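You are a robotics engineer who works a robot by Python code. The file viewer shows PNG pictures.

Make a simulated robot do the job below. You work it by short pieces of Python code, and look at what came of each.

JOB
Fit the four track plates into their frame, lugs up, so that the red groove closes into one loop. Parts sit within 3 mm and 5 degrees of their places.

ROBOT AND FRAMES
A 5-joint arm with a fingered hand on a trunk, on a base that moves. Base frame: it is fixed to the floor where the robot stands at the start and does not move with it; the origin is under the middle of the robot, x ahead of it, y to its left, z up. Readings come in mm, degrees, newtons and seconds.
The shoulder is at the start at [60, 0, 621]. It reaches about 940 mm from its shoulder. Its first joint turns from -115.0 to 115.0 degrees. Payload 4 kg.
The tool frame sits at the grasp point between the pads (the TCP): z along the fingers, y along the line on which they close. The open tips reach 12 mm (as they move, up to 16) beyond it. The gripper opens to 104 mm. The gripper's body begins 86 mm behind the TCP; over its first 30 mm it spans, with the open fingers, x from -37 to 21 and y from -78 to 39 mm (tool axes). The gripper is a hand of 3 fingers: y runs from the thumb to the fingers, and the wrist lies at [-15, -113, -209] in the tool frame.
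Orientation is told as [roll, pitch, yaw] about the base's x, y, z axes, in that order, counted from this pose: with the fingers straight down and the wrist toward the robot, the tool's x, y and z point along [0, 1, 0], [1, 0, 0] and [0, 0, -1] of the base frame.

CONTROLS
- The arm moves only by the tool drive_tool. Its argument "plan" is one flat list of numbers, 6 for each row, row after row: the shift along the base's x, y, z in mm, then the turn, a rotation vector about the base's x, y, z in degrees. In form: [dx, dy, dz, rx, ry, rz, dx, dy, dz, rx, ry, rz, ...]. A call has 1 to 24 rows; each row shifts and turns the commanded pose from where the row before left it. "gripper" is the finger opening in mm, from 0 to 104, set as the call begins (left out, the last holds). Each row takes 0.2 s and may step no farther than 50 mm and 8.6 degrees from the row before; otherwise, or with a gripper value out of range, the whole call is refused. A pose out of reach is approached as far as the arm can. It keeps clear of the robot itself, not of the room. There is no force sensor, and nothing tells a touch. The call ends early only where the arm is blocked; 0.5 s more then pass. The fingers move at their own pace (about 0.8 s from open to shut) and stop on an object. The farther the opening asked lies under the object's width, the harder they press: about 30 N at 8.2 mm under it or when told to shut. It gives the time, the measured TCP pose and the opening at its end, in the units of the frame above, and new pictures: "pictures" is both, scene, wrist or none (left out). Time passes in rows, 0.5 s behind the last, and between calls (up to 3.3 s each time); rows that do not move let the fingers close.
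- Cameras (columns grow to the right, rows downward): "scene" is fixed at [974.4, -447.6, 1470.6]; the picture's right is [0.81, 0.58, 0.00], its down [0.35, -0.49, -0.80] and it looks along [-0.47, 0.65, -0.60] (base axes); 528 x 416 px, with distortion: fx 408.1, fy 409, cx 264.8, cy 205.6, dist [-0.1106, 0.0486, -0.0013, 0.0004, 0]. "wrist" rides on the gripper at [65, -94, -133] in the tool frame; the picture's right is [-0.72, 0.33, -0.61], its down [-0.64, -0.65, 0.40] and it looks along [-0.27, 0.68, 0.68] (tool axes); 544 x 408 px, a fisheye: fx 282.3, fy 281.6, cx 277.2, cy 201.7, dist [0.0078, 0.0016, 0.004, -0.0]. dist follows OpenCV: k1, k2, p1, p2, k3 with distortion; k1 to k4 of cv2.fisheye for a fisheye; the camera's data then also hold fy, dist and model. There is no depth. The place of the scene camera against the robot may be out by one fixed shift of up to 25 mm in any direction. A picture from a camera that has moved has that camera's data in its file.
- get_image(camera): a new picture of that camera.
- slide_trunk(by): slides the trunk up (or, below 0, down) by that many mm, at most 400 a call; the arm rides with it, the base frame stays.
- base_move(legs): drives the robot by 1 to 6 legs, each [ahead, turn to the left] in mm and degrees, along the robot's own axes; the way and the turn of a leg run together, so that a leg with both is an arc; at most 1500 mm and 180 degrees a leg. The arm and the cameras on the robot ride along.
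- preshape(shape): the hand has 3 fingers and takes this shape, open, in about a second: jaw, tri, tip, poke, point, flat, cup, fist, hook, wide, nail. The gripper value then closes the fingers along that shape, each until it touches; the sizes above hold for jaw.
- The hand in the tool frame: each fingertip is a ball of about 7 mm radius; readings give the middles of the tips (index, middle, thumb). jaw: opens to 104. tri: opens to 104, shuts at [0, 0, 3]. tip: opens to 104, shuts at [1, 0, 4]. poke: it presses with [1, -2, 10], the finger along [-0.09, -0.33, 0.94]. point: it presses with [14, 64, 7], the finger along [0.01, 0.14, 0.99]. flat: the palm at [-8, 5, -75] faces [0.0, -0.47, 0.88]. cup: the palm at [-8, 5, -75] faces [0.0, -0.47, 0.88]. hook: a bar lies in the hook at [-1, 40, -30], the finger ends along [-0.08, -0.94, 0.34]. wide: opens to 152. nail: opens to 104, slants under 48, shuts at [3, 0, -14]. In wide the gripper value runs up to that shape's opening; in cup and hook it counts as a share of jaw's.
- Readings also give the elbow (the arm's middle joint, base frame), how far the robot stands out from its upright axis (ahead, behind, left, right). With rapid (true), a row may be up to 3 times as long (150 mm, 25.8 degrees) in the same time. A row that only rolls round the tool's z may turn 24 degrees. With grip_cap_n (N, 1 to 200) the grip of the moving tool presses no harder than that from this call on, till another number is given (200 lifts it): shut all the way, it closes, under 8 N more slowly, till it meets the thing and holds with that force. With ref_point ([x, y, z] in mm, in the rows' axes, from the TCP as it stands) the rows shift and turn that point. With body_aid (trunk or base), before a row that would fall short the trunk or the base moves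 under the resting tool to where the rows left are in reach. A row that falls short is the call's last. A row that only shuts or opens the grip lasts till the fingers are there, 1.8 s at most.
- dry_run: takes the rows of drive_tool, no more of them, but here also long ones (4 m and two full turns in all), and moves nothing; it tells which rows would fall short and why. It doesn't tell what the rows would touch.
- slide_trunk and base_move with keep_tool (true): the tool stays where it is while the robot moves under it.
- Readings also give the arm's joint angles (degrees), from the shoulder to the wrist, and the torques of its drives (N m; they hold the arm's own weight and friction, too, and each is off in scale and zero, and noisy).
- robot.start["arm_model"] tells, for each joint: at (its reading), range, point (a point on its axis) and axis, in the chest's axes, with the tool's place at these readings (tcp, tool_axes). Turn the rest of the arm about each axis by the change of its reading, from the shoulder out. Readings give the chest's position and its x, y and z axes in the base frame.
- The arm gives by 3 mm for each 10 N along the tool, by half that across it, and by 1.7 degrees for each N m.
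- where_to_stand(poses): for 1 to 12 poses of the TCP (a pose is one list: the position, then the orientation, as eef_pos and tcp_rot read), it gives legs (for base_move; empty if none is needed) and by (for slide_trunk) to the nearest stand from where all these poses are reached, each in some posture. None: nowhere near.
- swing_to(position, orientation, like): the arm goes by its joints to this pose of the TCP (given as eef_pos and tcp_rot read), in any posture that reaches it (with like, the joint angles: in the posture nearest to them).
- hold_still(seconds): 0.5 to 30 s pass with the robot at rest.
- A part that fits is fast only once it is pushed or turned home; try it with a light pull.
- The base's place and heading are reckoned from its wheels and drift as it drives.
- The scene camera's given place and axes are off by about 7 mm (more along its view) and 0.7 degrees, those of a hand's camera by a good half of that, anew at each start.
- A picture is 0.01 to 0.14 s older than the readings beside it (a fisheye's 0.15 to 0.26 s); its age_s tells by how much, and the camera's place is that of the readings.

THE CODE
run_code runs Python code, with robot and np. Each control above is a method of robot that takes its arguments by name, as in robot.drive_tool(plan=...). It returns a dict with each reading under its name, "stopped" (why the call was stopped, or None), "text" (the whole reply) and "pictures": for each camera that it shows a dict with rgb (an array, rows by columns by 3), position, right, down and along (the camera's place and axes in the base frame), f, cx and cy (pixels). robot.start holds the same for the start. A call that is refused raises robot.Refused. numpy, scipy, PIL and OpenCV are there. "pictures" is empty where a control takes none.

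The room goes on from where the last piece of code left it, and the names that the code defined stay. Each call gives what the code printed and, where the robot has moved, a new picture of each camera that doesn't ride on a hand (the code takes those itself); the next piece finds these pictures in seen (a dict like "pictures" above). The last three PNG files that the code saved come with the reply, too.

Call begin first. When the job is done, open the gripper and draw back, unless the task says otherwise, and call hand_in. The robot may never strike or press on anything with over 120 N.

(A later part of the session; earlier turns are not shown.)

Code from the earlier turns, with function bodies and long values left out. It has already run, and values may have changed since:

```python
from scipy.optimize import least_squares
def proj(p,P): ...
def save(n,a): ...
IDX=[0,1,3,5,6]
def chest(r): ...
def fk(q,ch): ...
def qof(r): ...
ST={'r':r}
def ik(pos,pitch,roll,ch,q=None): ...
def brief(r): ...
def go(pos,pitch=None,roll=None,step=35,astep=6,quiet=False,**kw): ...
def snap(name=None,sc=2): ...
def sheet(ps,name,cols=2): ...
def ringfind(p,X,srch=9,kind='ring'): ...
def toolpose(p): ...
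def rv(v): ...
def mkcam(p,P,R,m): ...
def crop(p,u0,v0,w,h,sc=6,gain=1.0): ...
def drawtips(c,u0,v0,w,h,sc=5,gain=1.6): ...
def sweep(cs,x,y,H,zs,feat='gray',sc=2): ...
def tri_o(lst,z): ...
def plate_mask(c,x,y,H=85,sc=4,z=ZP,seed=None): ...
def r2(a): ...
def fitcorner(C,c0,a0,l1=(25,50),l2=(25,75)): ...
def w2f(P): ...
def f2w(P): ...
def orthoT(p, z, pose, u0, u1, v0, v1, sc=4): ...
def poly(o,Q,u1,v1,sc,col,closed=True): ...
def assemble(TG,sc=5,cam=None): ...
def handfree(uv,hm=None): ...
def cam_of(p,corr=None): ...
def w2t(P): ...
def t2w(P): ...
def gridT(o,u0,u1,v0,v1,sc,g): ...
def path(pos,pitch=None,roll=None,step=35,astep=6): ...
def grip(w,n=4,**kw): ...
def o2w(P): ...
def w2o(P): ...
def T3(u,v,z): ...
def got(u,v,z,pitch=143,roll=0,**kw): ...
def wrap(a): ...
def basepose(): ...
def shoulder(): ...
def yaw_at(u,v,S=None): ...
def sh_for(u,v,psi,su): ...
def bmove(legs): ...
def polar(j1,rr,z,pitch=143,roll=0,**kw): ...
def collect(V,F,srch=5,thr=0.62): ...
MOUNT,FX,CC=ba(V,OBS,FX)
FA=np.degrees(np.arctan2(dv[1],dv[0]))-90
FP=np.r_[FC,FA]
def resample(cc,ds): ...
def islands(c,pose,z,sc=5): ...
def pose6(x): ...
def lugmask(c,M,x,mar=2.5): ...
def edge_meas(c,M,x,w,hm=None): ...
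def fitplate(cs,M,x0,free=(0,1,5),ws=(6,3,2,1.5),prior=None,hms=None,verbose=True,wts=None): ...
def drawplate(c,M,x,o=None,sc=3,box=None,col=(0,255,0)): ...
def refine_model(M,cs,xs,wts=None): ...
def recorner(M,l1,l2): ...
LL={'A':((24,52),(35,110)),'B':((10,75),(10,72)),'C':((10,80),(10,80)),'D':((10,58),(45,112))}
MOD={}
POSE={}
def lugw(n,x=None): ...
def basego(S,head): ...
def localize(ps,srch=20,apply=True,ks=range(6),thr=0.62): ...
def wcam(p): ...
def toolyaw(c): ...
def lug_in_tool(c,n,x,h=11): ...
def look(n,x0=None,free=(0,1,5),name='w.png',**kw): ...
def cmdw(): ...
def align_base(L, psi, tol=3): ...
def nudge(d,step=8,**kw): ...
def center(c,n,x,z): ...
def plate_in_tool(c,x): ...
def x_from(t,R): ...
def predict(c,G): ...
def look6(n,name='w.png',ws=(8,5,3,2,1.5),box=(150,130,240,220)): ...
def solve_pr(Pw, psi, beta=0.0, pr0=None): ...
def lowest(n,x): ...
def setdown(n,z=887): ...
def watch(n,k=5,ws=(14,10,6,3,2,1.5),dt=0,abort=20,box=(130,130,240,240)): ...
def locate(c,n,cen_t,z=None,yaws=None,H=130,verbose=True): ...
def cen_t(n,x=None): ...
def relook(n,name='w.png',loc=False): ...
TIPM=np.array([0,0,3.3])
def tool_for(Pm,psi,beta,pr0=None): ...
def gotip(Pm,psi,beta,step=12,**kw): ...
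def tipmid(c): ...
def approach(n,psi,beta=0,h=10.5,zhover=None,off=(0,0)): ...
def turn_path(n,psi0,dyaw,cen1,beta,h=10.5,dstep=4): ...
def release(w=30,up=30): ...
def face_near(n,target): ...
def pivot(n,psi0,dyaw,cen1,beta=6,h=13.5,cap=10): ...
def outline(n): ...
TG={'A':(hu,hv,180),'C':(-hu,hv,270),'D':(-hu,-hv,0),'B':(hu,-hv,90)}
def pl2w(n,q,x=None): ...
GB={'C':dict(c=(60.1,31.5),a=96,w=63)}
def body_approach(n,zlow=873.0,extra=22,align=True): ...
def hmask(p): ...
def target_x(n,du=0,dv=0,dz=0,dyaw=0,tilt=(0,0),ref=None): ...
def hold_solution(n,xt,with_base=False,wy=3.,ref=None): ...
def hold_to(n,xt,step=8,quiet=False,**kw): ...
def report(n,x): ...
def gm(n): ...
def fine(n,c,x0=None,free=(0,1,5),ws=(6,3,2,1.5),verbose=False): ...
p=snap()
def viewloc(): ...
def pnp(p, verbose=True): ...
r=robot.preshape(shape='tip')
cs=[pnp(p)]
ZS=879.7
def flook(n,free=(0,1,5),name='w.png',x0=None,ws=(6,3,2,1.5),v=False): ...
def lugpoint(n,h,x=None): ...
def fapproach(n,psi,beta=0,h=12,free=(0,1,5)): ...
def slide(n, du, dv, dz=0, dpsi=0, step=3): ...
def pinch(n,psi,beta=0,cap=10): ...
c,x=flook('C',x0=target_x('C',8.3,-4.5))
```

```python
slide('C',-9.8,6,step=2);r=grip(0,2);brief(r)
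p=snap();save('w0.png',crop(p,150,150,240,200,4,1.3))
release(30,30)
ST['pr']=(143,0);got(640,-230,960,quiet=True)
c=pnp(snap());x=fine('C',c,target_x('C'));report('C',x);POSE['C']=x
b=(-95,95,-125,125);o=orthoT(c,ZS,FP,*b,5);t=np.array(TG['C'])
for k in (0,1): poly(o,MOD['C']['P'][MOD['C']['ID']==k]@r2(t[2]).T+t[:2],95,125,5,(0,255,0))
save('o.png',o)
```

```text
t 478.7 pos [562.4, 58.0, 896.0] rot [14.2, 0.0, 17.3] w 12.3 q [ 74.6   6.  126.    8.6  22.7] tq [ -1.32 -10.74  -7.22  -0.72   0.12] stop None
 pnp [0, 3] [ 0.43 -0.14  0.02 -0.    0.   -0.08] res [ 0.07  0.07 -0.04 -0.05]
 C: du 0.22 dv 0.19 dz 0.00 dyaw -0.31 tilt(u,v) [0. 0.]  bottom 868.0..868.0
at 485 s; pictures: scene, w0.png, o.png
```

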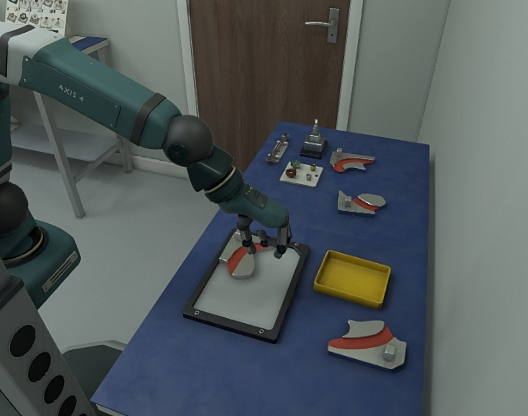

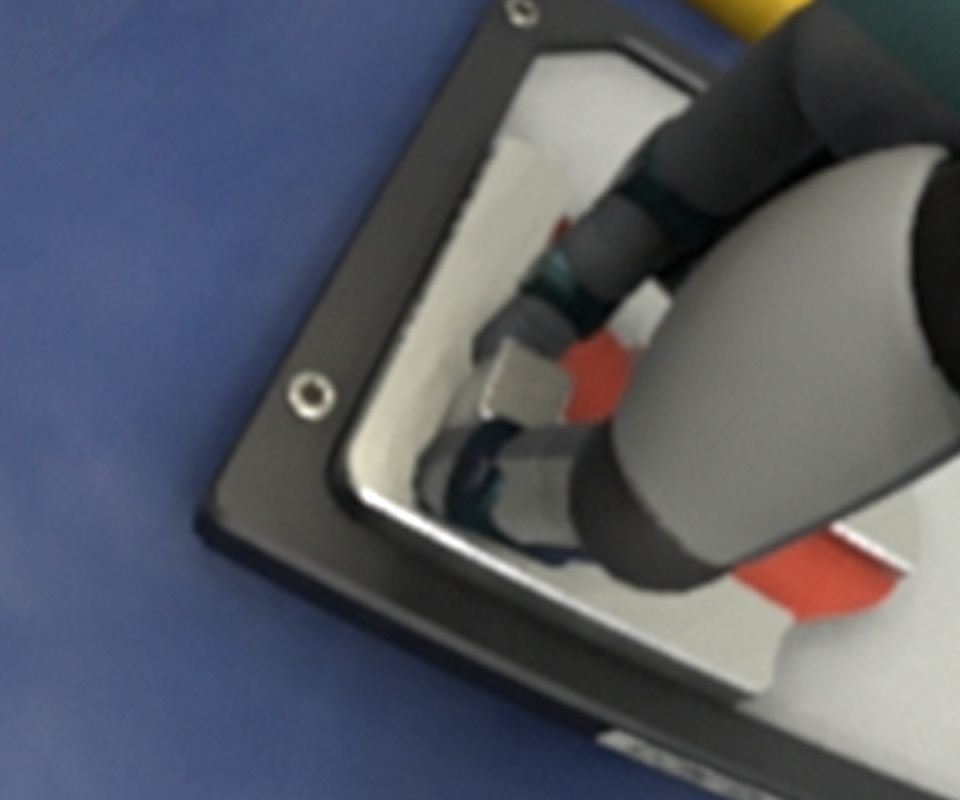

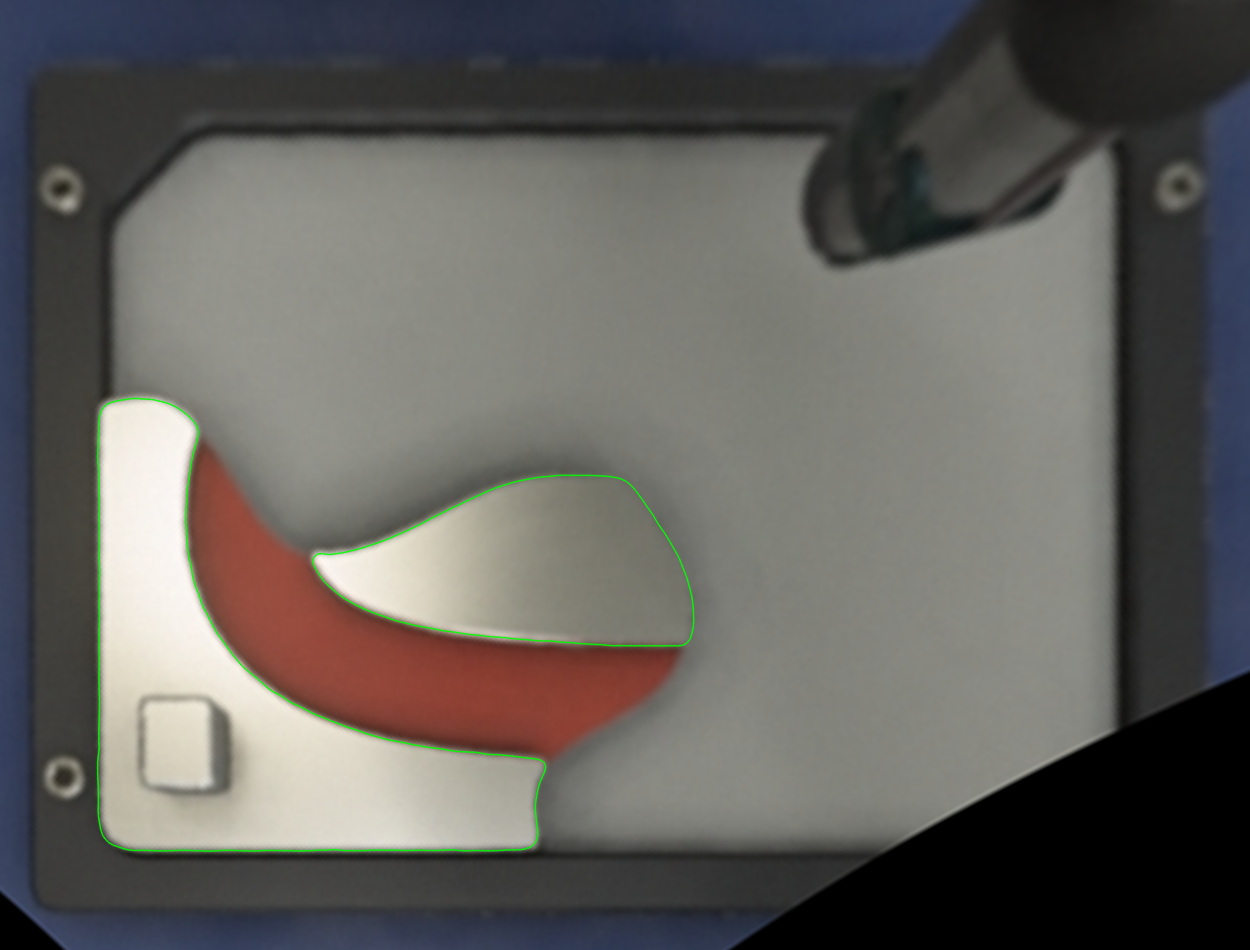

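```python
polar(80,450,1000);polar(45,450,1060)
basego((175,-500),0)
print(shoulder(),basepose())
got(720,-400,1000);p=snap();localize([p])
got(830,-370,960);c,x=relook('A',loc=True)
print(yaw_at(*w2t(lugw('A'))))
```

```text
t 486.0 pos [561.5, -8.1, 1001.5] rot [0.0, -0.1, 29.7] w 30.7 q [ 79.9  -7.  119.5  30.5   0.1] tq [-0.4  -6.88 -8.02 -0.6   0.09] stop None
t 488.1 pos [354.8, 167.3, 1062.8] rot [0.0, 0.0, 65.0] w 30.7 q [ 44.9  -9.1 111.6  40.6  -0.1] tq [-0.06 -6.58 -8.21 -0.6   0.06] stop None
base [[0.0, 6.8], [-142.8, 0.0], [0.0, -98.5]] -> [ 115.81 -497.48   -0.63] stop None
[ 175.81 -498.14] [ 115.81 -497.48   -0.63]
t 497.7 pos [805.6, -149.1, 999.4] rot [-0.2, -0.1, 26.8] w 30.7 q [ -9.    9.7 101.   32.3  -0.1] tq [ -0.48 -12.23  -7.59  -0.74   0.08] stop None
loc [ 1.65 -7.1  -1.04] shift at marks [-1.78  1.39] marks [1] res [[0.0, 0.0]]
t 499.4 pos [901.7, -87.3, 959.5] rot [0.3, 0.1, 27.3] w 30.7 q [-10.   30.7  77.4  35.    0.3] tq [ -0.05 -16.83  -7.78  -0.68   0.09] stop None
loc [ 1.67 -7.27 -1.04] shift at marks [ 0.02 -0.17] marks [1] res [[0.0, 0.0]]
fit [964.42 -52.88 871.7    0.     0.   105.18] n [490] bias [-0.15] medres 0.15
 plate yaw 88.0 centre [ 844.79 -302.1 ] lug [ 878.85 -312.44] tool yaw 9.2
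13.452781226162156
at 500 s; pictures: scene, w.png
```

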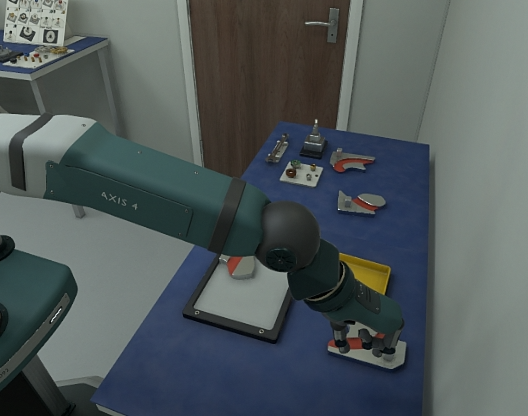

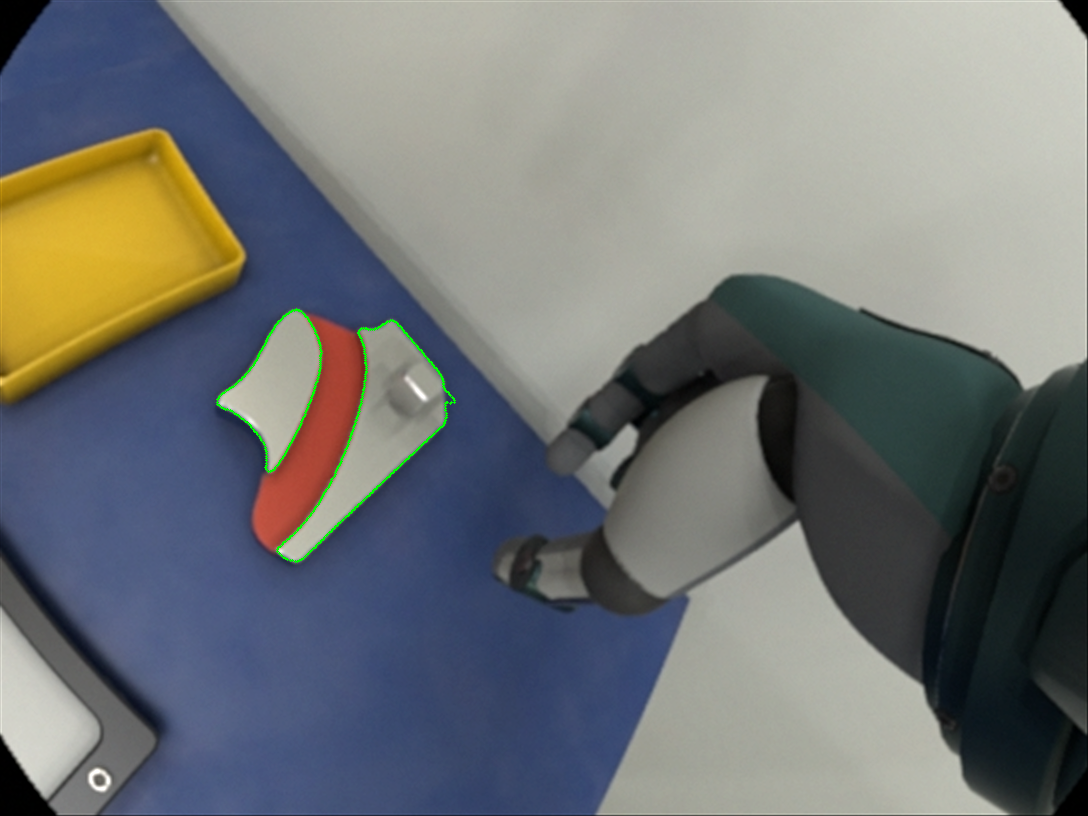

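```python
M=MOD['A'];bad=(M['P'][:,0]<20)&(M['P'][:,1]<20)
for k in ('P','N','ID','groove'): M[k]=M[k][~bad]
psi=face_near('A',0)
c,x=pivot('A',psi,55,(785,-400),beta=4,h=13)
```

```text
fit [963.64 -53.17 871.7    0.     0.   105.22] n [460] bias [-0.34] medres 0.16
 plate yaw 88.1 centre [ 843.94 -302.18] lug [ 878.   -312.49] tool yaw -2.1
fit [964.26 -53.18 871.7    0.     0.   105.28] n [448] bias [-0.39] medres 0.22
 TCP(table) [ 876.83 -313.95  886.88] tool yaw -2.15 plate yaw 88.12 lug in tool [0.54 1.97 4.22]
 tips-lug (table) [-1.94 -0.63 11.94]
 t 508.3 yaw 87.9 rel 0.0 tilt(about y,x) [-2.2  0.1] lug [1.5 0.6 3.7] w 8.7 tips [ 0.8 10.9  4.4] [ -9.2  -2.3 -59. ] [  1.5 -12.1   3. ] low 858.4
t 511.8 pos [887.2, -96.9, 887.4] rot [-36.6, 3.7, 70.9] w 8.7 q [-12.9  27.8  98.9   6.1 -54.1] tq [ -0.35 -16.28  -8.    -0.84   0.03] stop None
 t 512.8 yaw 131.7 rel -11.1 tilt(about y,x) [-0.7  0.1] lug [1.2 1.  3.8] w 8.7 tips [ 0.8 10.9  4.4] [ -9.2  -2.3 -59. ] [  1.  -12.3   2.7] low 859.4
fit [ 920.86 -107.51  871.7     0.      0.    149.06] n [477] bias [0.28] medres 0.12
 plate yaw 131.9 centre [ 781.25 -393.  ] lug [ 812.96 -376.84] tool yaw 52.7
at 516 s; pictures: scene, w.png
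```

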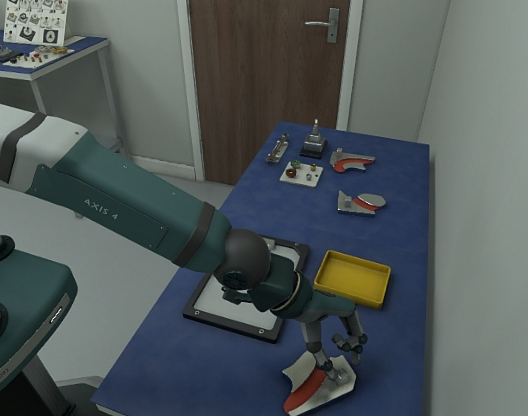

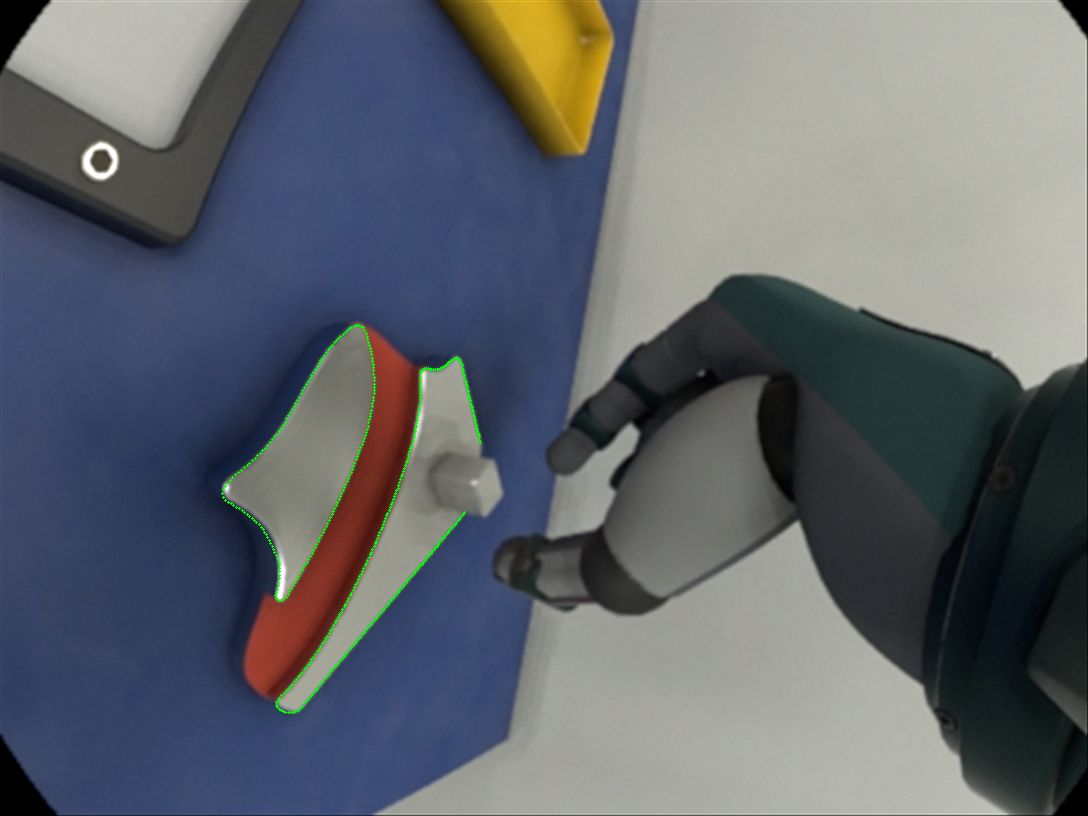

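```python
nudge([0,0,30],quiet=True);ST['pr']=(143,0)
got(780,-400,990);polar(0,470,1060)
basego((115,-270),90)
got(640,-330,1000);p=snap();localize([p])
got(790,-400,960);c,x=relook('A',None,loc=True)
psi=face_near('A',-45);print(psi,yaw_at(*w2t(lugw('A'))))
c,x=pivot('A',psi+1,57,(775,-405),beta=5,h=13.5)
```

```text
t 520.2 pos [864.2, -129.1, 989.8] rot [0.1, -0.1, 25.7] w 32.0 q [-8.2 20.1 88.4 34.4  0.2] tq [  0.18 -15.24  -7.63  -0.63   0.02] stop None
t 521.8 pos [763.7, -253.3, 1061.2] rot [0.0, 0.1, 17.6] w 32.2 q [  0.   -5.7 108.3  40.4   0. ] tq [ 0.44 -7.97 -8.16 -0.74  0.1 ] stop None
base [[0.0, 90.5], [165.8, 0.0]] -> [ 112.1  -332.69   90.86] stop None
t 533.6 pos [708.8, -105.7, 1002.7] rot [0.0, -0.2, 10.4] w 32.2 q [ 98.7   6.1 104.9  31.8  -0.1] tq [  0.47 -11.22  -7.6   -0.73   0.02] stop None
loc [ -0.7  -10.76  -0.58] shift at marks [-1.98  1.87] marks [0, 1, 2] res [[0.1, -0.4], [-0.0, 0.2], [-0.0, 0.1]]
t 535.5 pos [873.1, -127.8, 962.0] rot [0.2, 0.2, 5.9] w 32.2 q [103.   35.1  69.8  38.4   0.1] tq [  0.25 -18.1   -8.02  -0.64   0.07] stop None
loc [ -0.97 -10.89  -0.58] shift at marks [-0.26 -0.13] marks [1] res [[0.0, 0.0]]
fit [ 920.21 -106.68  871.7     0.      0.    149.29] n [471] bias [0.15] medres 0.16
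 plate yaw 132.1 centre [ 780.94 -392.28] lug [ 812.59 -376.  ] tool yaw -11.8
-47.87466444905294 -9.449413136746346
fit [ 919.96 -106.91  871.7     0.      0.    149.13] n [323] bias [-0.14] medres 0.27
 plate yaw 132.0 centre [ 780.59 -392.25] lug [ 812.28 -376.05] tool yaw -46.8
fit [ 919.81 -107.43  871.7     0.      0.    149.09] n [292] bias [-0.1] medres 0.33
 TCP(table) [ 810.92 -377.86  889.01] tool yaw -46.80 plate yaw 131.93 lug in tool [-1.53  0.25  6.36]
 tips-lug (table) [-0.06 -0.12 14.43]
 t 545.5 yaw 131.7 rel -1.5 tilt(about y,x) [ 0.2 -1.3] lug [-1.7  0.8  6.2] w 14.7 tips [ 1.3 12.7  2.5] [ -8.5  -1.8 -58.9] [  0.  -13.2   1.8] low 858.2
t 548.9 pos [855.0, -102.0, 890.5] rot [-12.6, 5.0, 27.8] w 15.1 q [ 99.3  37.7  76.3  32.  -22.8] tq [  0.13 -18.18  -7.94  -0.57  -0.02] stop None
 t 549.9 yaw -179.8 rel -9.8 tilt(about y,x) [ 0.4 -0.4] lug [ 1.9 -0.   5.2] w 15.2 tips [ 1.3 12.7  2.5] [ -8.5  -1.8 -58.9] [  0.6 -14.6   2.1] low 860.9
fit [864.99 -88.48 871.7    0.     0.   197.09] n [343] bias [-0.15] medres 0.25
 plate yaw 179.9 centre [ 769.45 -401.91] lug [ 778.64 -367.53] tool yaw 10.1
at 553 s; pictures: scene, w.png
```

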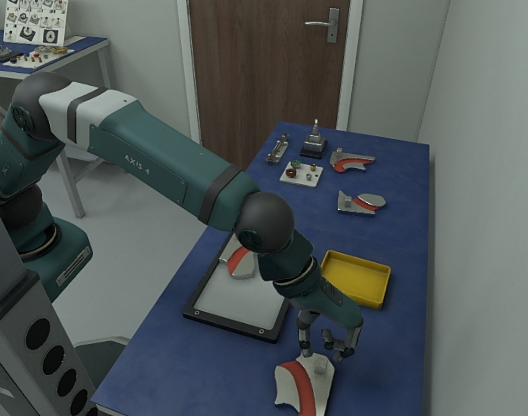

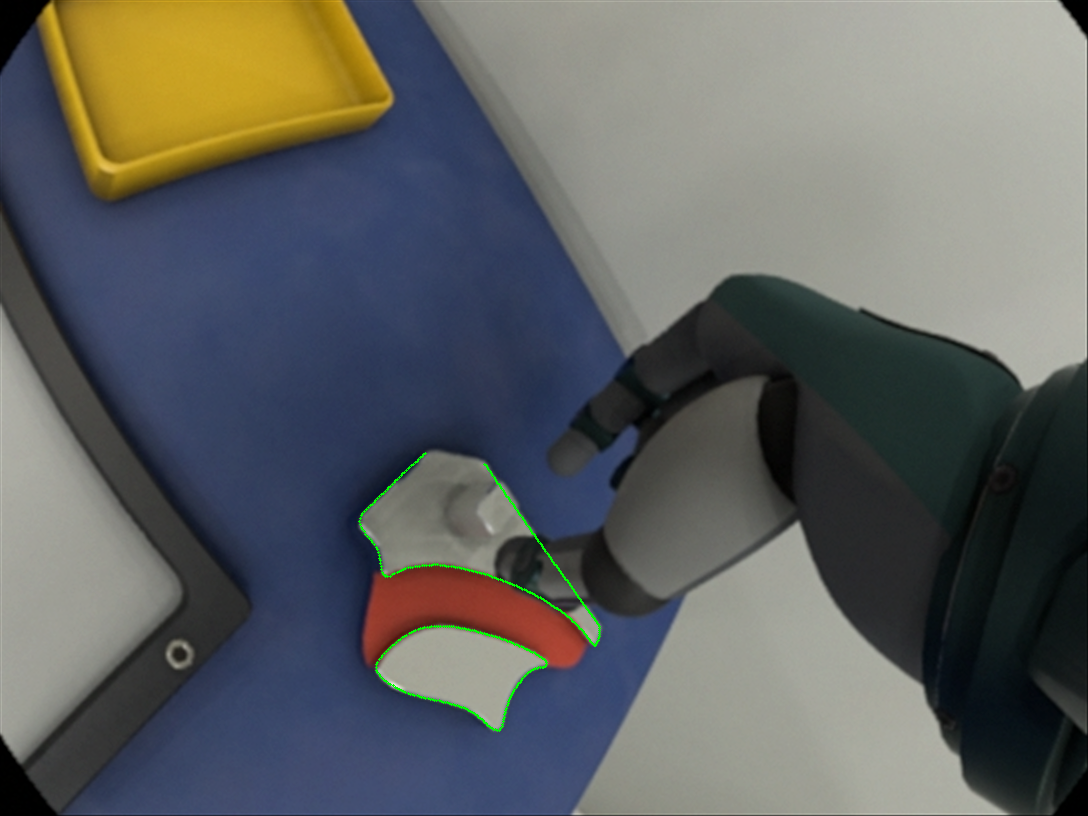

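```python
def remodel(n,cs):
    M=MOD[n]
    for it in range(2):
        xs=[fitplate([c],M,POSE[n],verbose=False) for c in cs];P0_=M['P'].copy();refine_model(M,cs,xs)
        print('model change rms %.2f'%np.sqrt(np.mean((M['P']-P0_)**2)*2))
    print(recorner(M,*LL[n]))
    xs=[fitplate([c],M,POSE[n]) for c in cs];POSE[n]=np.mean(xs,0)
ST['pr']=(143,0);cs=[]
for u,v in ((850,-480),(800,-490),(850,-440)):
    got(u,v,935,quiet=True);cs.append(wcam(snap()))
remodel('A',cs)
GB['A']=dict(c=(44.6,52.8),a=178,w=89)
got(770,-400,960,quiet=True)
r=robot.preshape(shape='tri');ST['r']=r
c,x=body_approach('A',zlow=873.3,extra=15)
```

```text
model change rms 0.43
model change rms 0.05
(array([ 0.39, -0.04]), np.float64(0.291283825780533), np.float64(0.04376100275484218))
fit [865.77 -89.62 871.7    0.     0.   197.33] n [395] bias [-0.04] medres 0.14
fit [865.64 -89.75 871.7    0.     0.   197.16] n [493] bias [-0.06] medres 0.06
fit [866.12 -90.14 871.7    0.     0.   197.09] n [396] bias [0.14] medres 0.06
grip at [ 756.22 -394.13] psi -1.9687660697181855
drive -112.80679239183974 r 643.7697577426989
base [[-112.8, 0.0]] -> [ 113.27 -445.1    91.43] stop None
yaw now -2.1344897702814047 want -1.9687660697181855
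loc [  0.55 -12.41  -0.58] shift at marks [ 1.51 -1.52] marks [1] res [[0.0, 0.0]]
fit [866.02 -88.91 871.7    0.     0.   197.5 ] n [394] bias [0.25] medres 0.23
 plate yaw 180.3 centre [ 770.75 -402.85] lug [ 779.7 -368.4] tool yaw -2.1
fit [866.35 -88.62 871.7    0.     0.   197.63] n [303] bias [0.27] medres 0.17
 TCP(table) [ 756.01 -392.38  912.83] tool yaw -1.66 plate yaw 180.47 lug in tool [24.85 23.29 30.2 ]
fit [866.65 -88.5  871.7    0.     0.   197.47] n [263] bias [0.3] medres 0.21
 TCP(table) [ 756.83 -393.23  886.  ] tool yaw -1.65 plate yaw 180.31 lug in tool [25.72 22.83  3.37]
corr [  0.79   0.17 -12.7 ]
t 568.8 pos [840.3, -130.7, 871.5] rot [-0.1, -0.2, 16.1] w 103.0 q [93.2 31.7 90.7 20.3 -0.2] tq [  0.01 -16.76  -7.2   -0.75   0.06] stop None
fit [866.74 -87.96 871.7    0.     0.   197.37] n [217] bias [0.25] medres 0.25
 TCP(table) [ 757.66 -392.82  872.05] tool yaw -1.67 plate yaw 180.20 lug in tool [ 25.79  22.25 -10.58]
[[8.9, 53.6, 4.6], [-8.7, 59.3, 4.7], [0.5, -60.3, 2.1]]
at 569 s; pictures: scene, w.png
```

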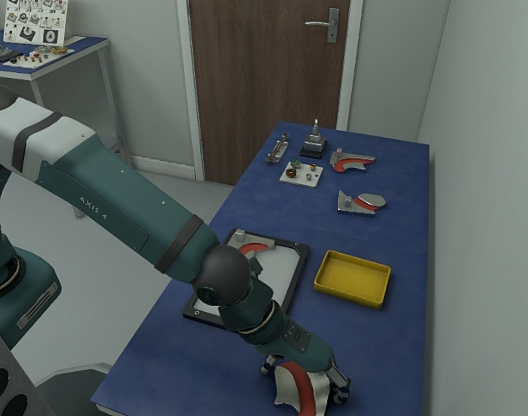

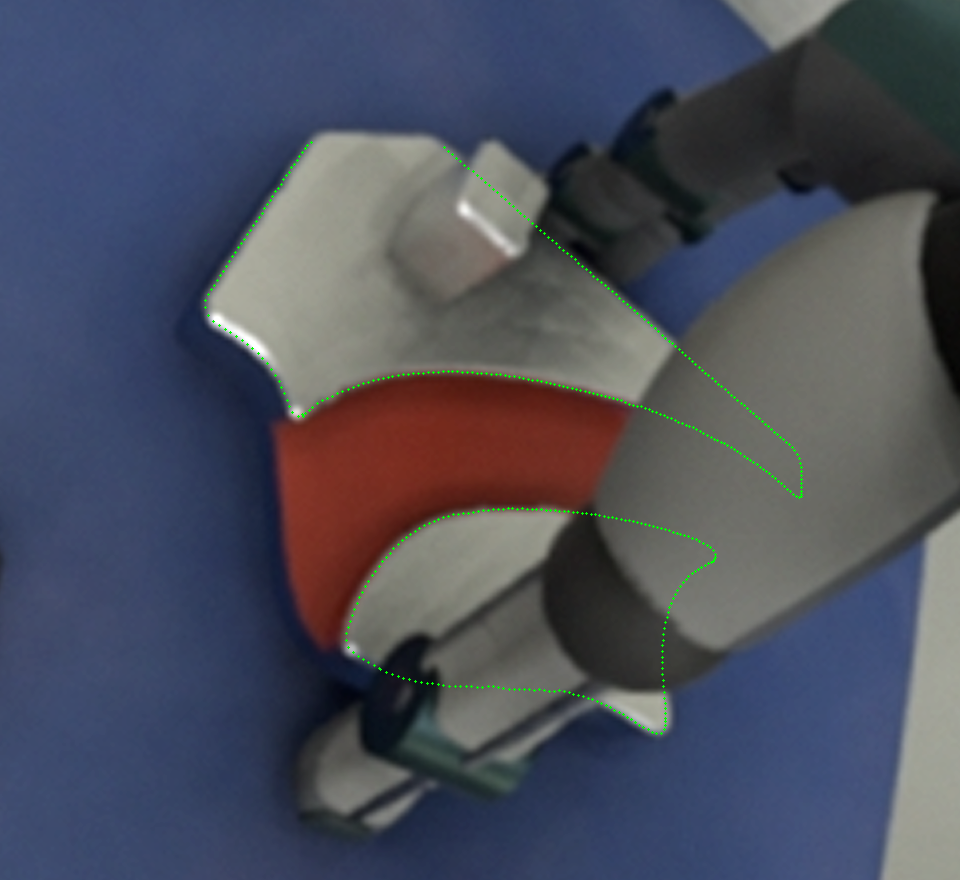

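```python
nudge([0,0,0.8],quiet=True)
r=grip(96,2);r=grip(0,5,grip_cap_n=12);c,x=watch('A',2,box=(150,140,240,240))
for dz in (5,7):
    nudge([0,0,dz],step=3,quiet=True);c,x=watch('A',2,box=(150,140,240,240))
```

```text
t 572.5 yaw -181.1 rel 0.6 tilt(about y,x) [-0.8 -0.8] lug [ 25.8  23.5 -10.1] w 83.8 tips [ 8.3 49.2  3.7] [-9.4 49.7  3.9] [ -0.2 -47.7   3. ] low 858.5
 t 573.0 yaw -181.1 rel 0.6 tilt(about y,x) [-0.8 -0.9] lug [ 25.8  23.4 -10.3] w 83.8 tips [ 8.3 49.2  3.7] [-9.4 49.7  3.9] [ -0.2 -47.7   3. ] low 858.6
 t 574.3 yaw -180.9 rel 0.7 tilt(about y,x) [ 0.4 -0.7] lug [ 25.5  23.5 -10.1] w 83.8 tips [ 8.3 49.2  3.7] [-8.4 48.8  4.3] [ -0.7 -49.1   3.4] low 862.9
 t 574.8 yaw -180.2 rel 1.5 tilt(about y,x) [-0.1 -0.4] lug [ 25.7  22.9 -10.2] w 83.8 tips [ 8.3 49.2  3.7] [-8.4 48.8  4.3] [ -0.7 -49.1   3.4] low 863.6
 t 576.3 yaw -180.8 rel 0.9 tilt(about y,x) [-0.1 -0.4] lug [ 25.4  22.9 -10.4] w 83.8 tips [ 8.3 49.2  3.7] [-9.1 49.3  4. ] [ -0.7 -49.1   3.4] low 871.5
 t 576.8 yaw -180.8 rel 0.9 tilt(about y,x) [-0.2 -0.4] lug [ 25.5  22.9 -10.5] w 83.8 tips [ 8.3 49.2  3.7] [-9.1 49.3  4. ] [ -0.7 -49.1   3.4] low 871.5
at 577 s; pictures: scene, w.png
```

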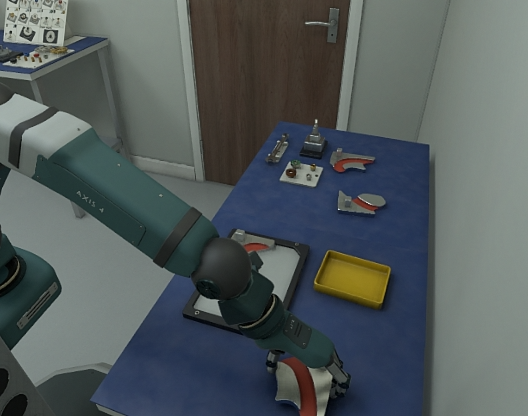

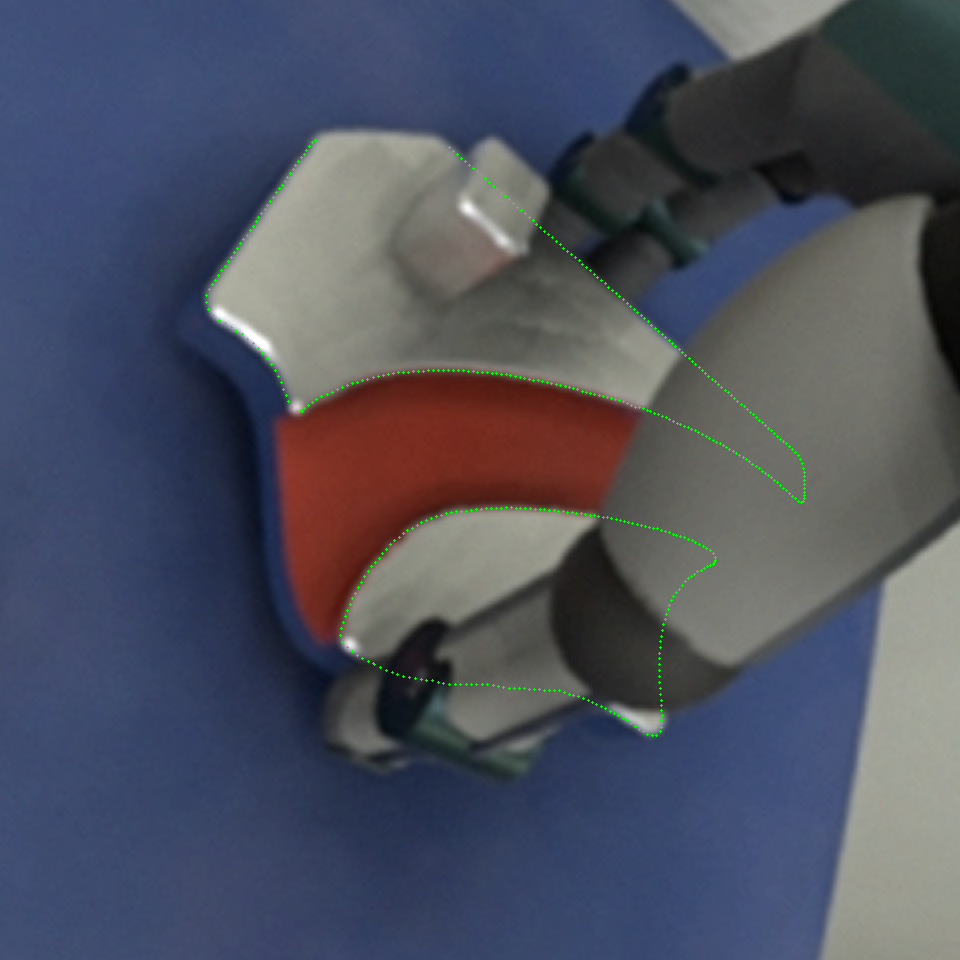

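```python
nudge([0,0,45],step=8,quiet=True)
c,x=watch('A',2,box=(150,140,240,240));G_A=ST['G']
so=hold_solution('A',target_x('A',0,0,12,0,(0,3)),True);print(so)
nudge(np.r_[t2w([-105,0]),0],step=12,quiet=True)
bmove([[so['d'],0]])
p=snap();localize([p])
def hlook(n,name='w.png',full=False,v=True):
    c=pnp(snap(),v);x0=predict(c,ST['G'])
    x=fitplate([c],gm(n),x0,free=(0,1,5),ws=(4,2,1.5),verbose=False)
    x=fitplate([c],MOD[n],x,free=range(6) if full else (0,1,5),ws=(1.5,1.2),prior=[2,2,0.3,0.15,0.15,2],verbose=v)
    ST['G']=plate_in_tool(c,x);e=report(n,x)
    if name: save(name,drawplate(c,MOD[n],x,sc=3,box=(80,110,340,290)))
    return c,x,e
c,x,e=hlook('A')
```

```text
t 579.1 yaw -180.9 rel 0.8 tilt(about y,x) [-0.2 -0.4] lug [ 25.4  23.  -10.3] w 83.8 tips [ 8.3 49.2  3.7] [-9.1 49.3  4. ] [ -0.7 -49.1   3.4] low 916.7
 t 579.6 yaw -181.6 rel 0.1 tilt(about y,x) [ 0.4 -0.5] lug [ 25.6  23.4 -10.2] w 83.8 tips [ 8.3 49.2  3.7] [-9.1 49.3  4. ] [  1.  -48.9   2.9] low 916.1
{'q': array([ 92.39,  14.71, 111.79,  19.85,  -1.05]), 'd': np.float64(218.0942019806943), 'P': array([658.31,  50.67, 893.36]), 'pr': (np.float64(146.35069608351455), np.float64(-1.0498812005609963)), 'err': array([0., 0., 0.])}
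base [[218.1, 0.0]] -> [ 109.63 -232.48   91.41] stop None
loc [-1.98 -8.34 -0.58] shift at marks [-2.53  4.1 ] marks [0, 1, 3] res [[0.0, 0.2], [0.4, -0.7], [-0.2, 0.1]]
 pnp [0, 1, 3] [ 0.27 -0.17 -0.51  0.03  0.01  0.01] res [ 0.07  0.01 -0.15 -0.03  0.01  0.02]
fit [ 699.17   87.16  927.5     0.39   -0.07 -164.6 ] n [188] bias [0.15] medres 0.14
 A: du 7.68 dv -10.92 dz 47.34 dyaw -1.76 tilt(u,v) [ 0.4 -0.2]  bottom 914.9..915.7
at 585 s; pictures: scene, w.png
```

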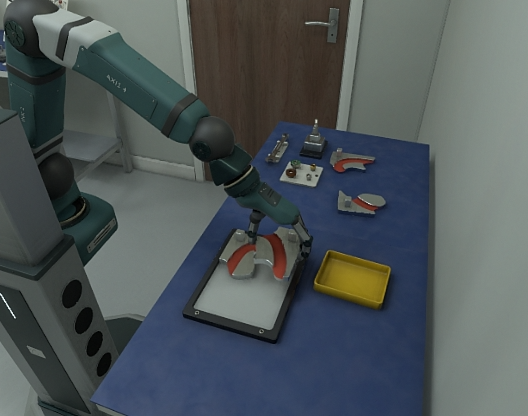

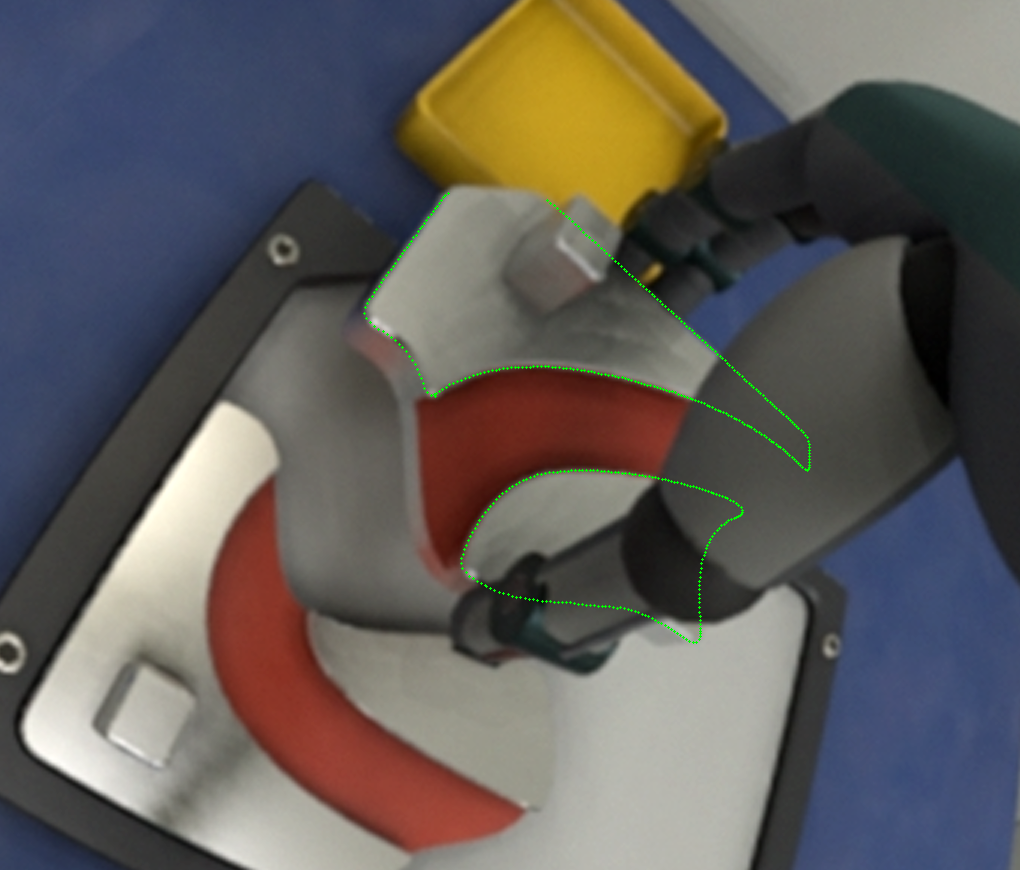

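```python
def servo(n,xt,it=3,tol=0.35,**kw):
    hold_to(n,xt,**kw)
    t,R=pose6(xt);goal=t+R@np.r_[MOD[n]['com'],0]
    for k in range(it):
        c,x,e=hlook(n,v=False);d=goal-pl2w(n,MOD[n]['com'],x);dy=wrap(xt[5]-x[5])
        if np.linalg.norm(d[:2])<tol and abs(d[2])<0.6 and abs(dy)<0.3 or k==it-1: break
        # relative correction of the commanded pose: roll for yaw, shift for position
        pr=(ST['pr'][0],ST['pr'][1]-(dy/0.8 if abs(dy)>0.2 else 0));ch=chest(ST['r'])
        q,_=ik(ST['cmd'][0],*pr,ch,qof(ST['r']));Rn=fk(q,ch)[1];g=ST['G'][0]+ST['G'][1]@np.r_[MOD[n]['com'],0]
        P=w2o(cmdw()+d)-(Rn-ST['cmd'][1])@g;ST['pr']=pr;go(P,*pr,step=4,quiet=True)
    return c,x,e
c,x,e=servo('A',target_x('A',0,-0.6,18,0,(0,3)))
```

```text
pr [146.4  -1.2] orient err [-0.05 -0.01 -0.  ]
 A: du 0.72 dv -0.73 dz 17.20 dyaw -0.08 tilt(u,v) [0. 3.]  bottom 883.3..888.0
 A: du 0.23 dv -1.09 dz 19.07 dyaw 0.84 tilt(u,v) [-0.1  3. ]  bottom 885.2..889.9
 A: du 0.15 dv 0.04 dz 17.53 dyaw -1.46 tilt(u,v) [0.6 3. ]  bottom 883.1..888.4
at 589 s; pictures: scene, w.png
```

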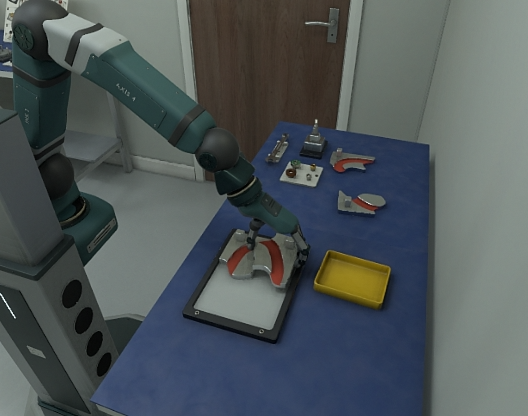

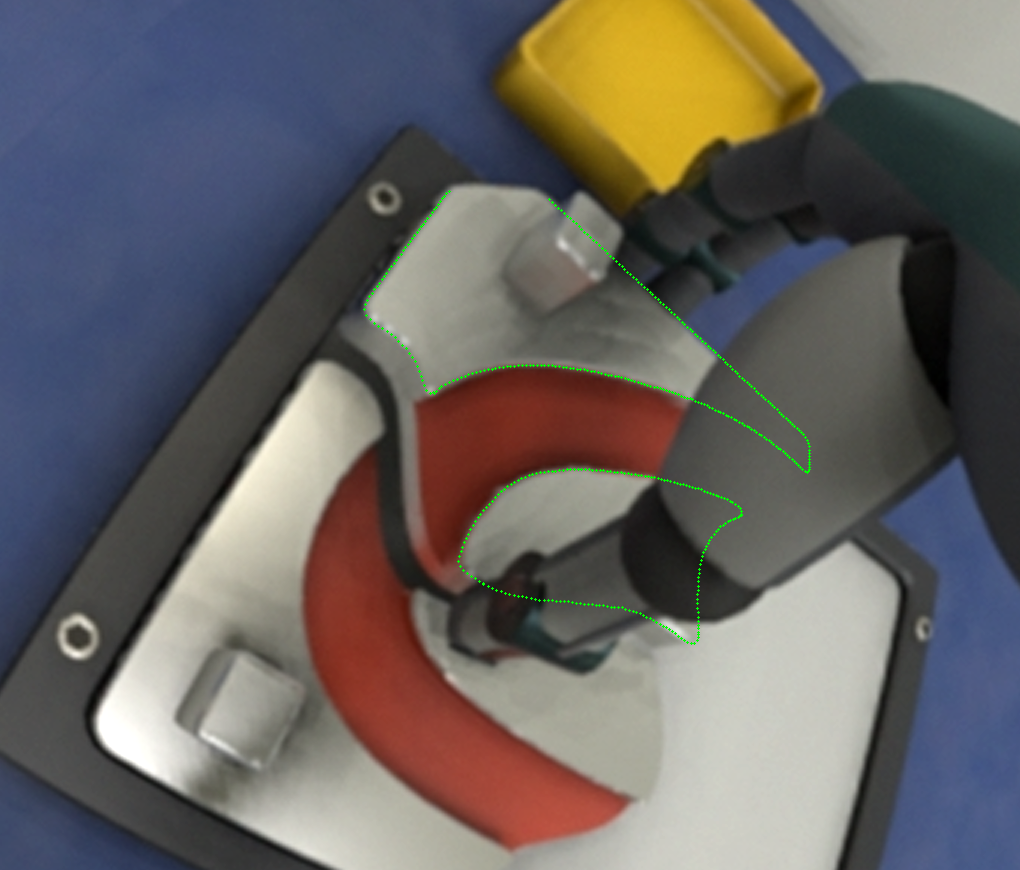

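```python
c,x,e=hlook('A',v=False)
ST['pr']=(ST['pr'][0],-1.2)
nudge(np.r_[t2w([-0.2,-0.5]),-4],step=2)
c,x,e=hlook('A',v=False)
nudge([0,0,-3.2],step=1.5)
c,x,e=hlook('A',v=False);print(c['r']['joint torques'])
```

```text
A: du 0.14 dv 0.05 dz 17.55 dyaw -1.44 tilt(u,v) [0.6 3. ]  bottom 883.1..888.4
t 590.3 pos [660.6, 46.9, 894.2] rot [-0.6, 3.3, 17.6] w 83.8 q [ 92.5  14.7 111.4  20.3  -1.2] tq [ -0.25 -13.79  -8.52  -0.85   0.05] stop None
 A: du -0.10 dv -0.70 dz 13.41 dyaw -0.11 tilt(u,v) [-0.  3.]  bottom 879.5..884.2
t 591.6 pos [660.5, 45.9, 892.8] rot [-0.7, 3.3, 17.4] w 83.8 q [ 92.7  14.9 111.6  19.8  -1.1] tq [  0.14 -13.72  -8.45  -0.91   0.04] stop None
 A: du -0.09 dv -2.03 dz 10.74 dyaw -0.26 tilt(u,v) [-0.1  2.9]  bottom 876.9..881.5
[0.04, -13.95, -0.11, -8.13, 0.03, -0.88, 0.07]
at 592 s; pictures: scene, w.png
```

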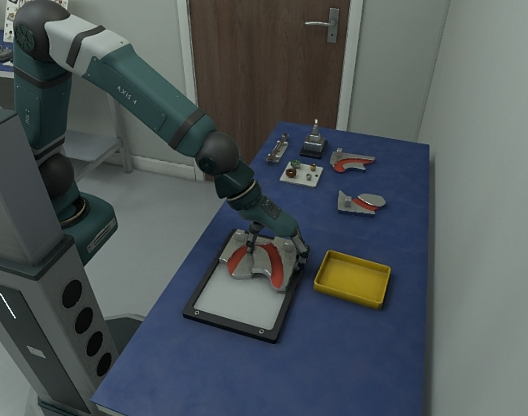

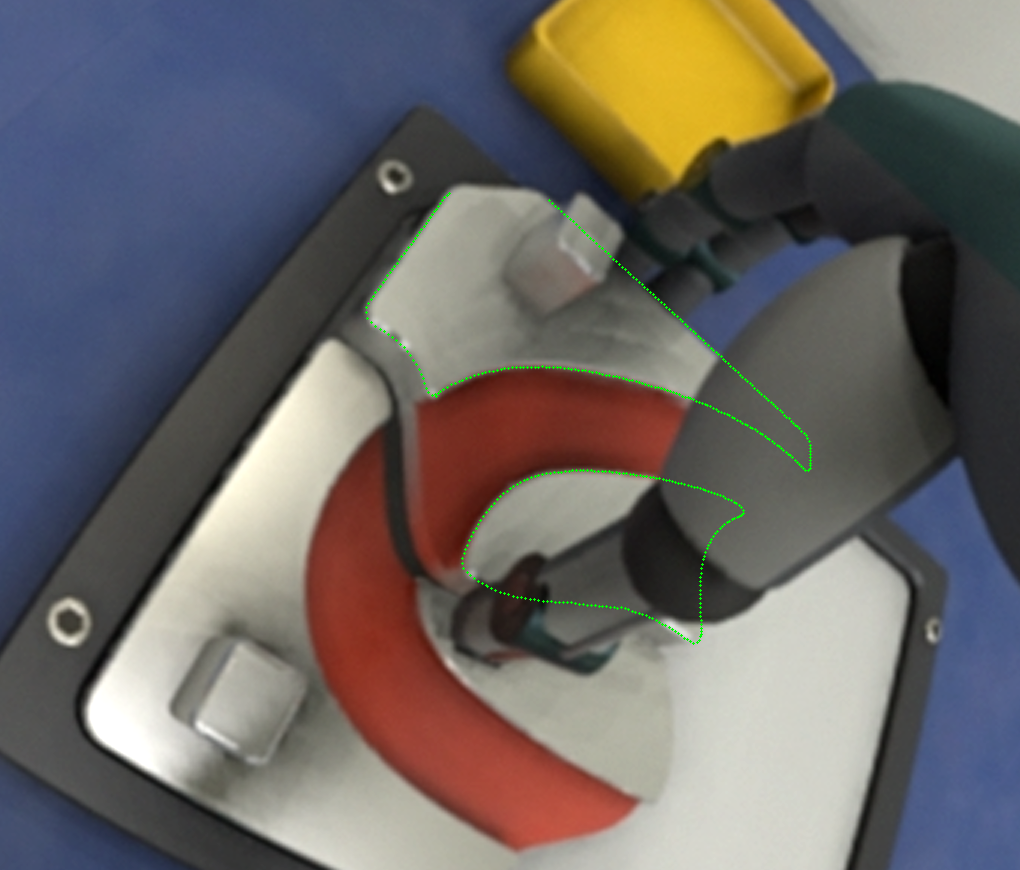

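```python
nudge(np.r_[t2w([0.1,1.2]),-1.2],step=1.5)
c,x,e=hlook('A',v=False);print(c['r']['joint torques'])
```

```text
t 592.6 pos [660.1, 45.6, 891.2] rot [-0.6, 3.3, 17.4] w 83.8 q [ 92.6  15.  111.7  19.7  -1.1] tq [  0.03 -13.79  -8.06  -0.87   0.09] stop None
 A: du -0.33 dv -0.77 dz 9.70 dyaw -0.08 tilt(u,v) [-0.  3.]  bottom 875.8..880.5
[0.06, -13.97, -0.1, -8.18, 0.01, -0.88, 0.06]
at 593 s; pictures: scene, w.png
```

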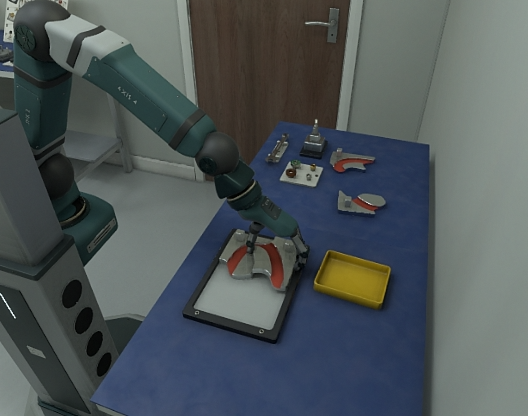

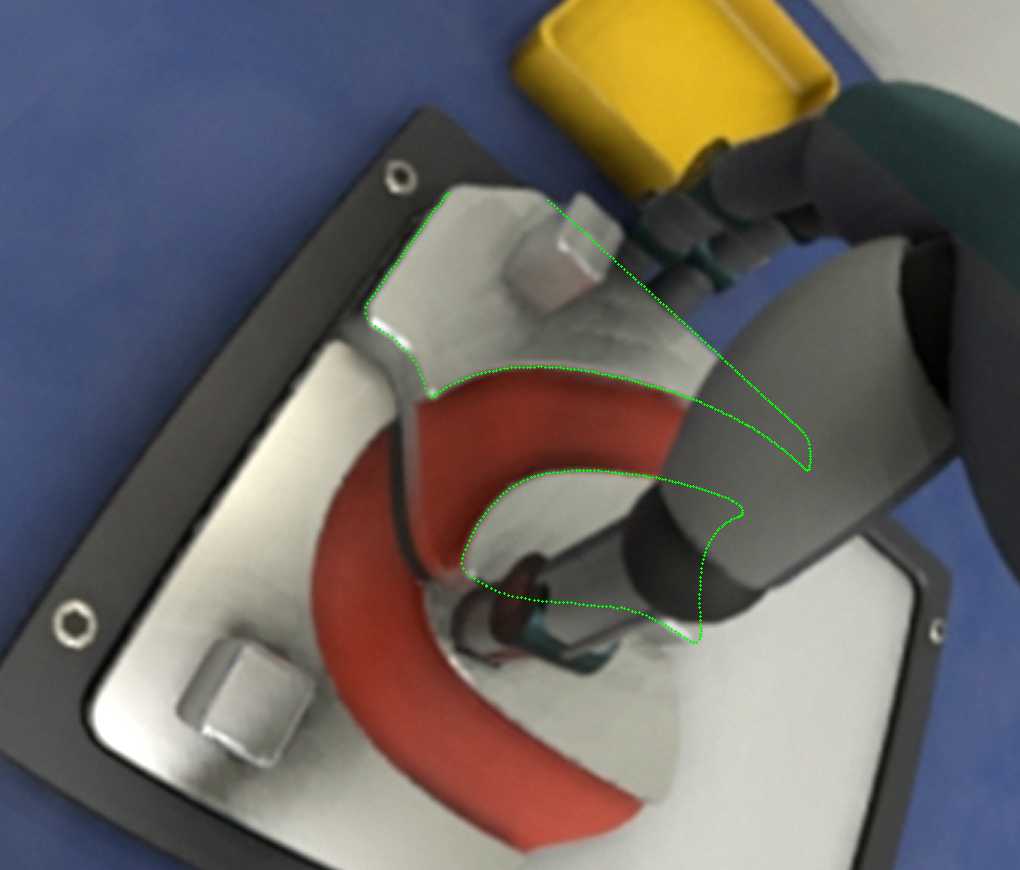

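```python
nudge(np.r_[t2w([0.8,0]),-0.8],step=1.5)
c,x,e=hlook('A',v=False);print(c['r']['joint torques'])
r=grip(96,5);brief(r)
nudge([0,0,12],step=4,quiet=True);nudge([0,0,35],step=10,quiet=True)
def overview(ns,views=((690,-245,965),(640,-250,950),(700,-330,950)),name='o.png',free=range(6),fitz=True):
    cs=[];ST['pr']=(143,0)
    for v_ in views: got(*v_,quiet=True);cs.append(pnp(snap(),False))
    for n in ns:
        x=fitplate(cs,gm(n),POSE[n],free=(0,1,2,5),ws=(6,3,2),verbose=False)
        x=fitplate(cs,gm(n),x,free=free,ws=(4,2,1.5),prior=[9,9,9,5,5,9]);report(n,x);POSE[n]=x
    b=(-95,95,-125,125);o=orthoT(cs[0],ZS,FP,*b,5)
    save(name,o);return cs
POSE['A']=target_x('A')
r=robot.preshape(shape='tip');ST['r']=r;grip(30,4)
cs=overview('CA')
```

```text
t 593.6 pos [660.5, 47.9, 889.3] rot [-0.6, 3.3, 17.4] w 83.8 q [ 92.4  15.2 111.6  19.6  -1. ] tq [  0.13 -13.84  -8.26  -0.9    0.07] stop None
 A: du 0.47 dv 0.36 dz 8.59 dyaw -0.07 tilt(u,v) [0.  2.9]  bottom 874.7..879.3
[0.06, -14.16, -0.1, -8.08, 0.02, -0.89, 0.07]
t 595.8 pos [660.4, 47.8, 889.3] rot [-0.5, 3.3, 17.5] w 97.1 q [ 92.4  15.2 111.6  19.5  -1. ] tq [  0.07 -12.76  -7.09  -0.63   0.05] stop None
fit [543.42  51.27 881.15   1.12   0.12 -72.75] n [167, 178, 6] bias [-0.06 -0.1   0.51] medres 0.10
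 C: du 0.02 dv -0.32 dz 0.65 dyaw 0.09 tilt(u,v) [ 1.1 -0.2]  bottom 867.3..869.8
fit [ 686.71   94.46  879.46   -0.35    0.86 -162.31] n [206, 206, 130] bias [-0.19 -0.01 -0.69] medres 0.11
 A: du 0.11 dv -1.73 dz 0.41 dyaw 0.53 tilt(u,v) [-0.1  0.9]  bottom 867.8..869.3
at 606 s; pictures: scene, w.png, o.png
```

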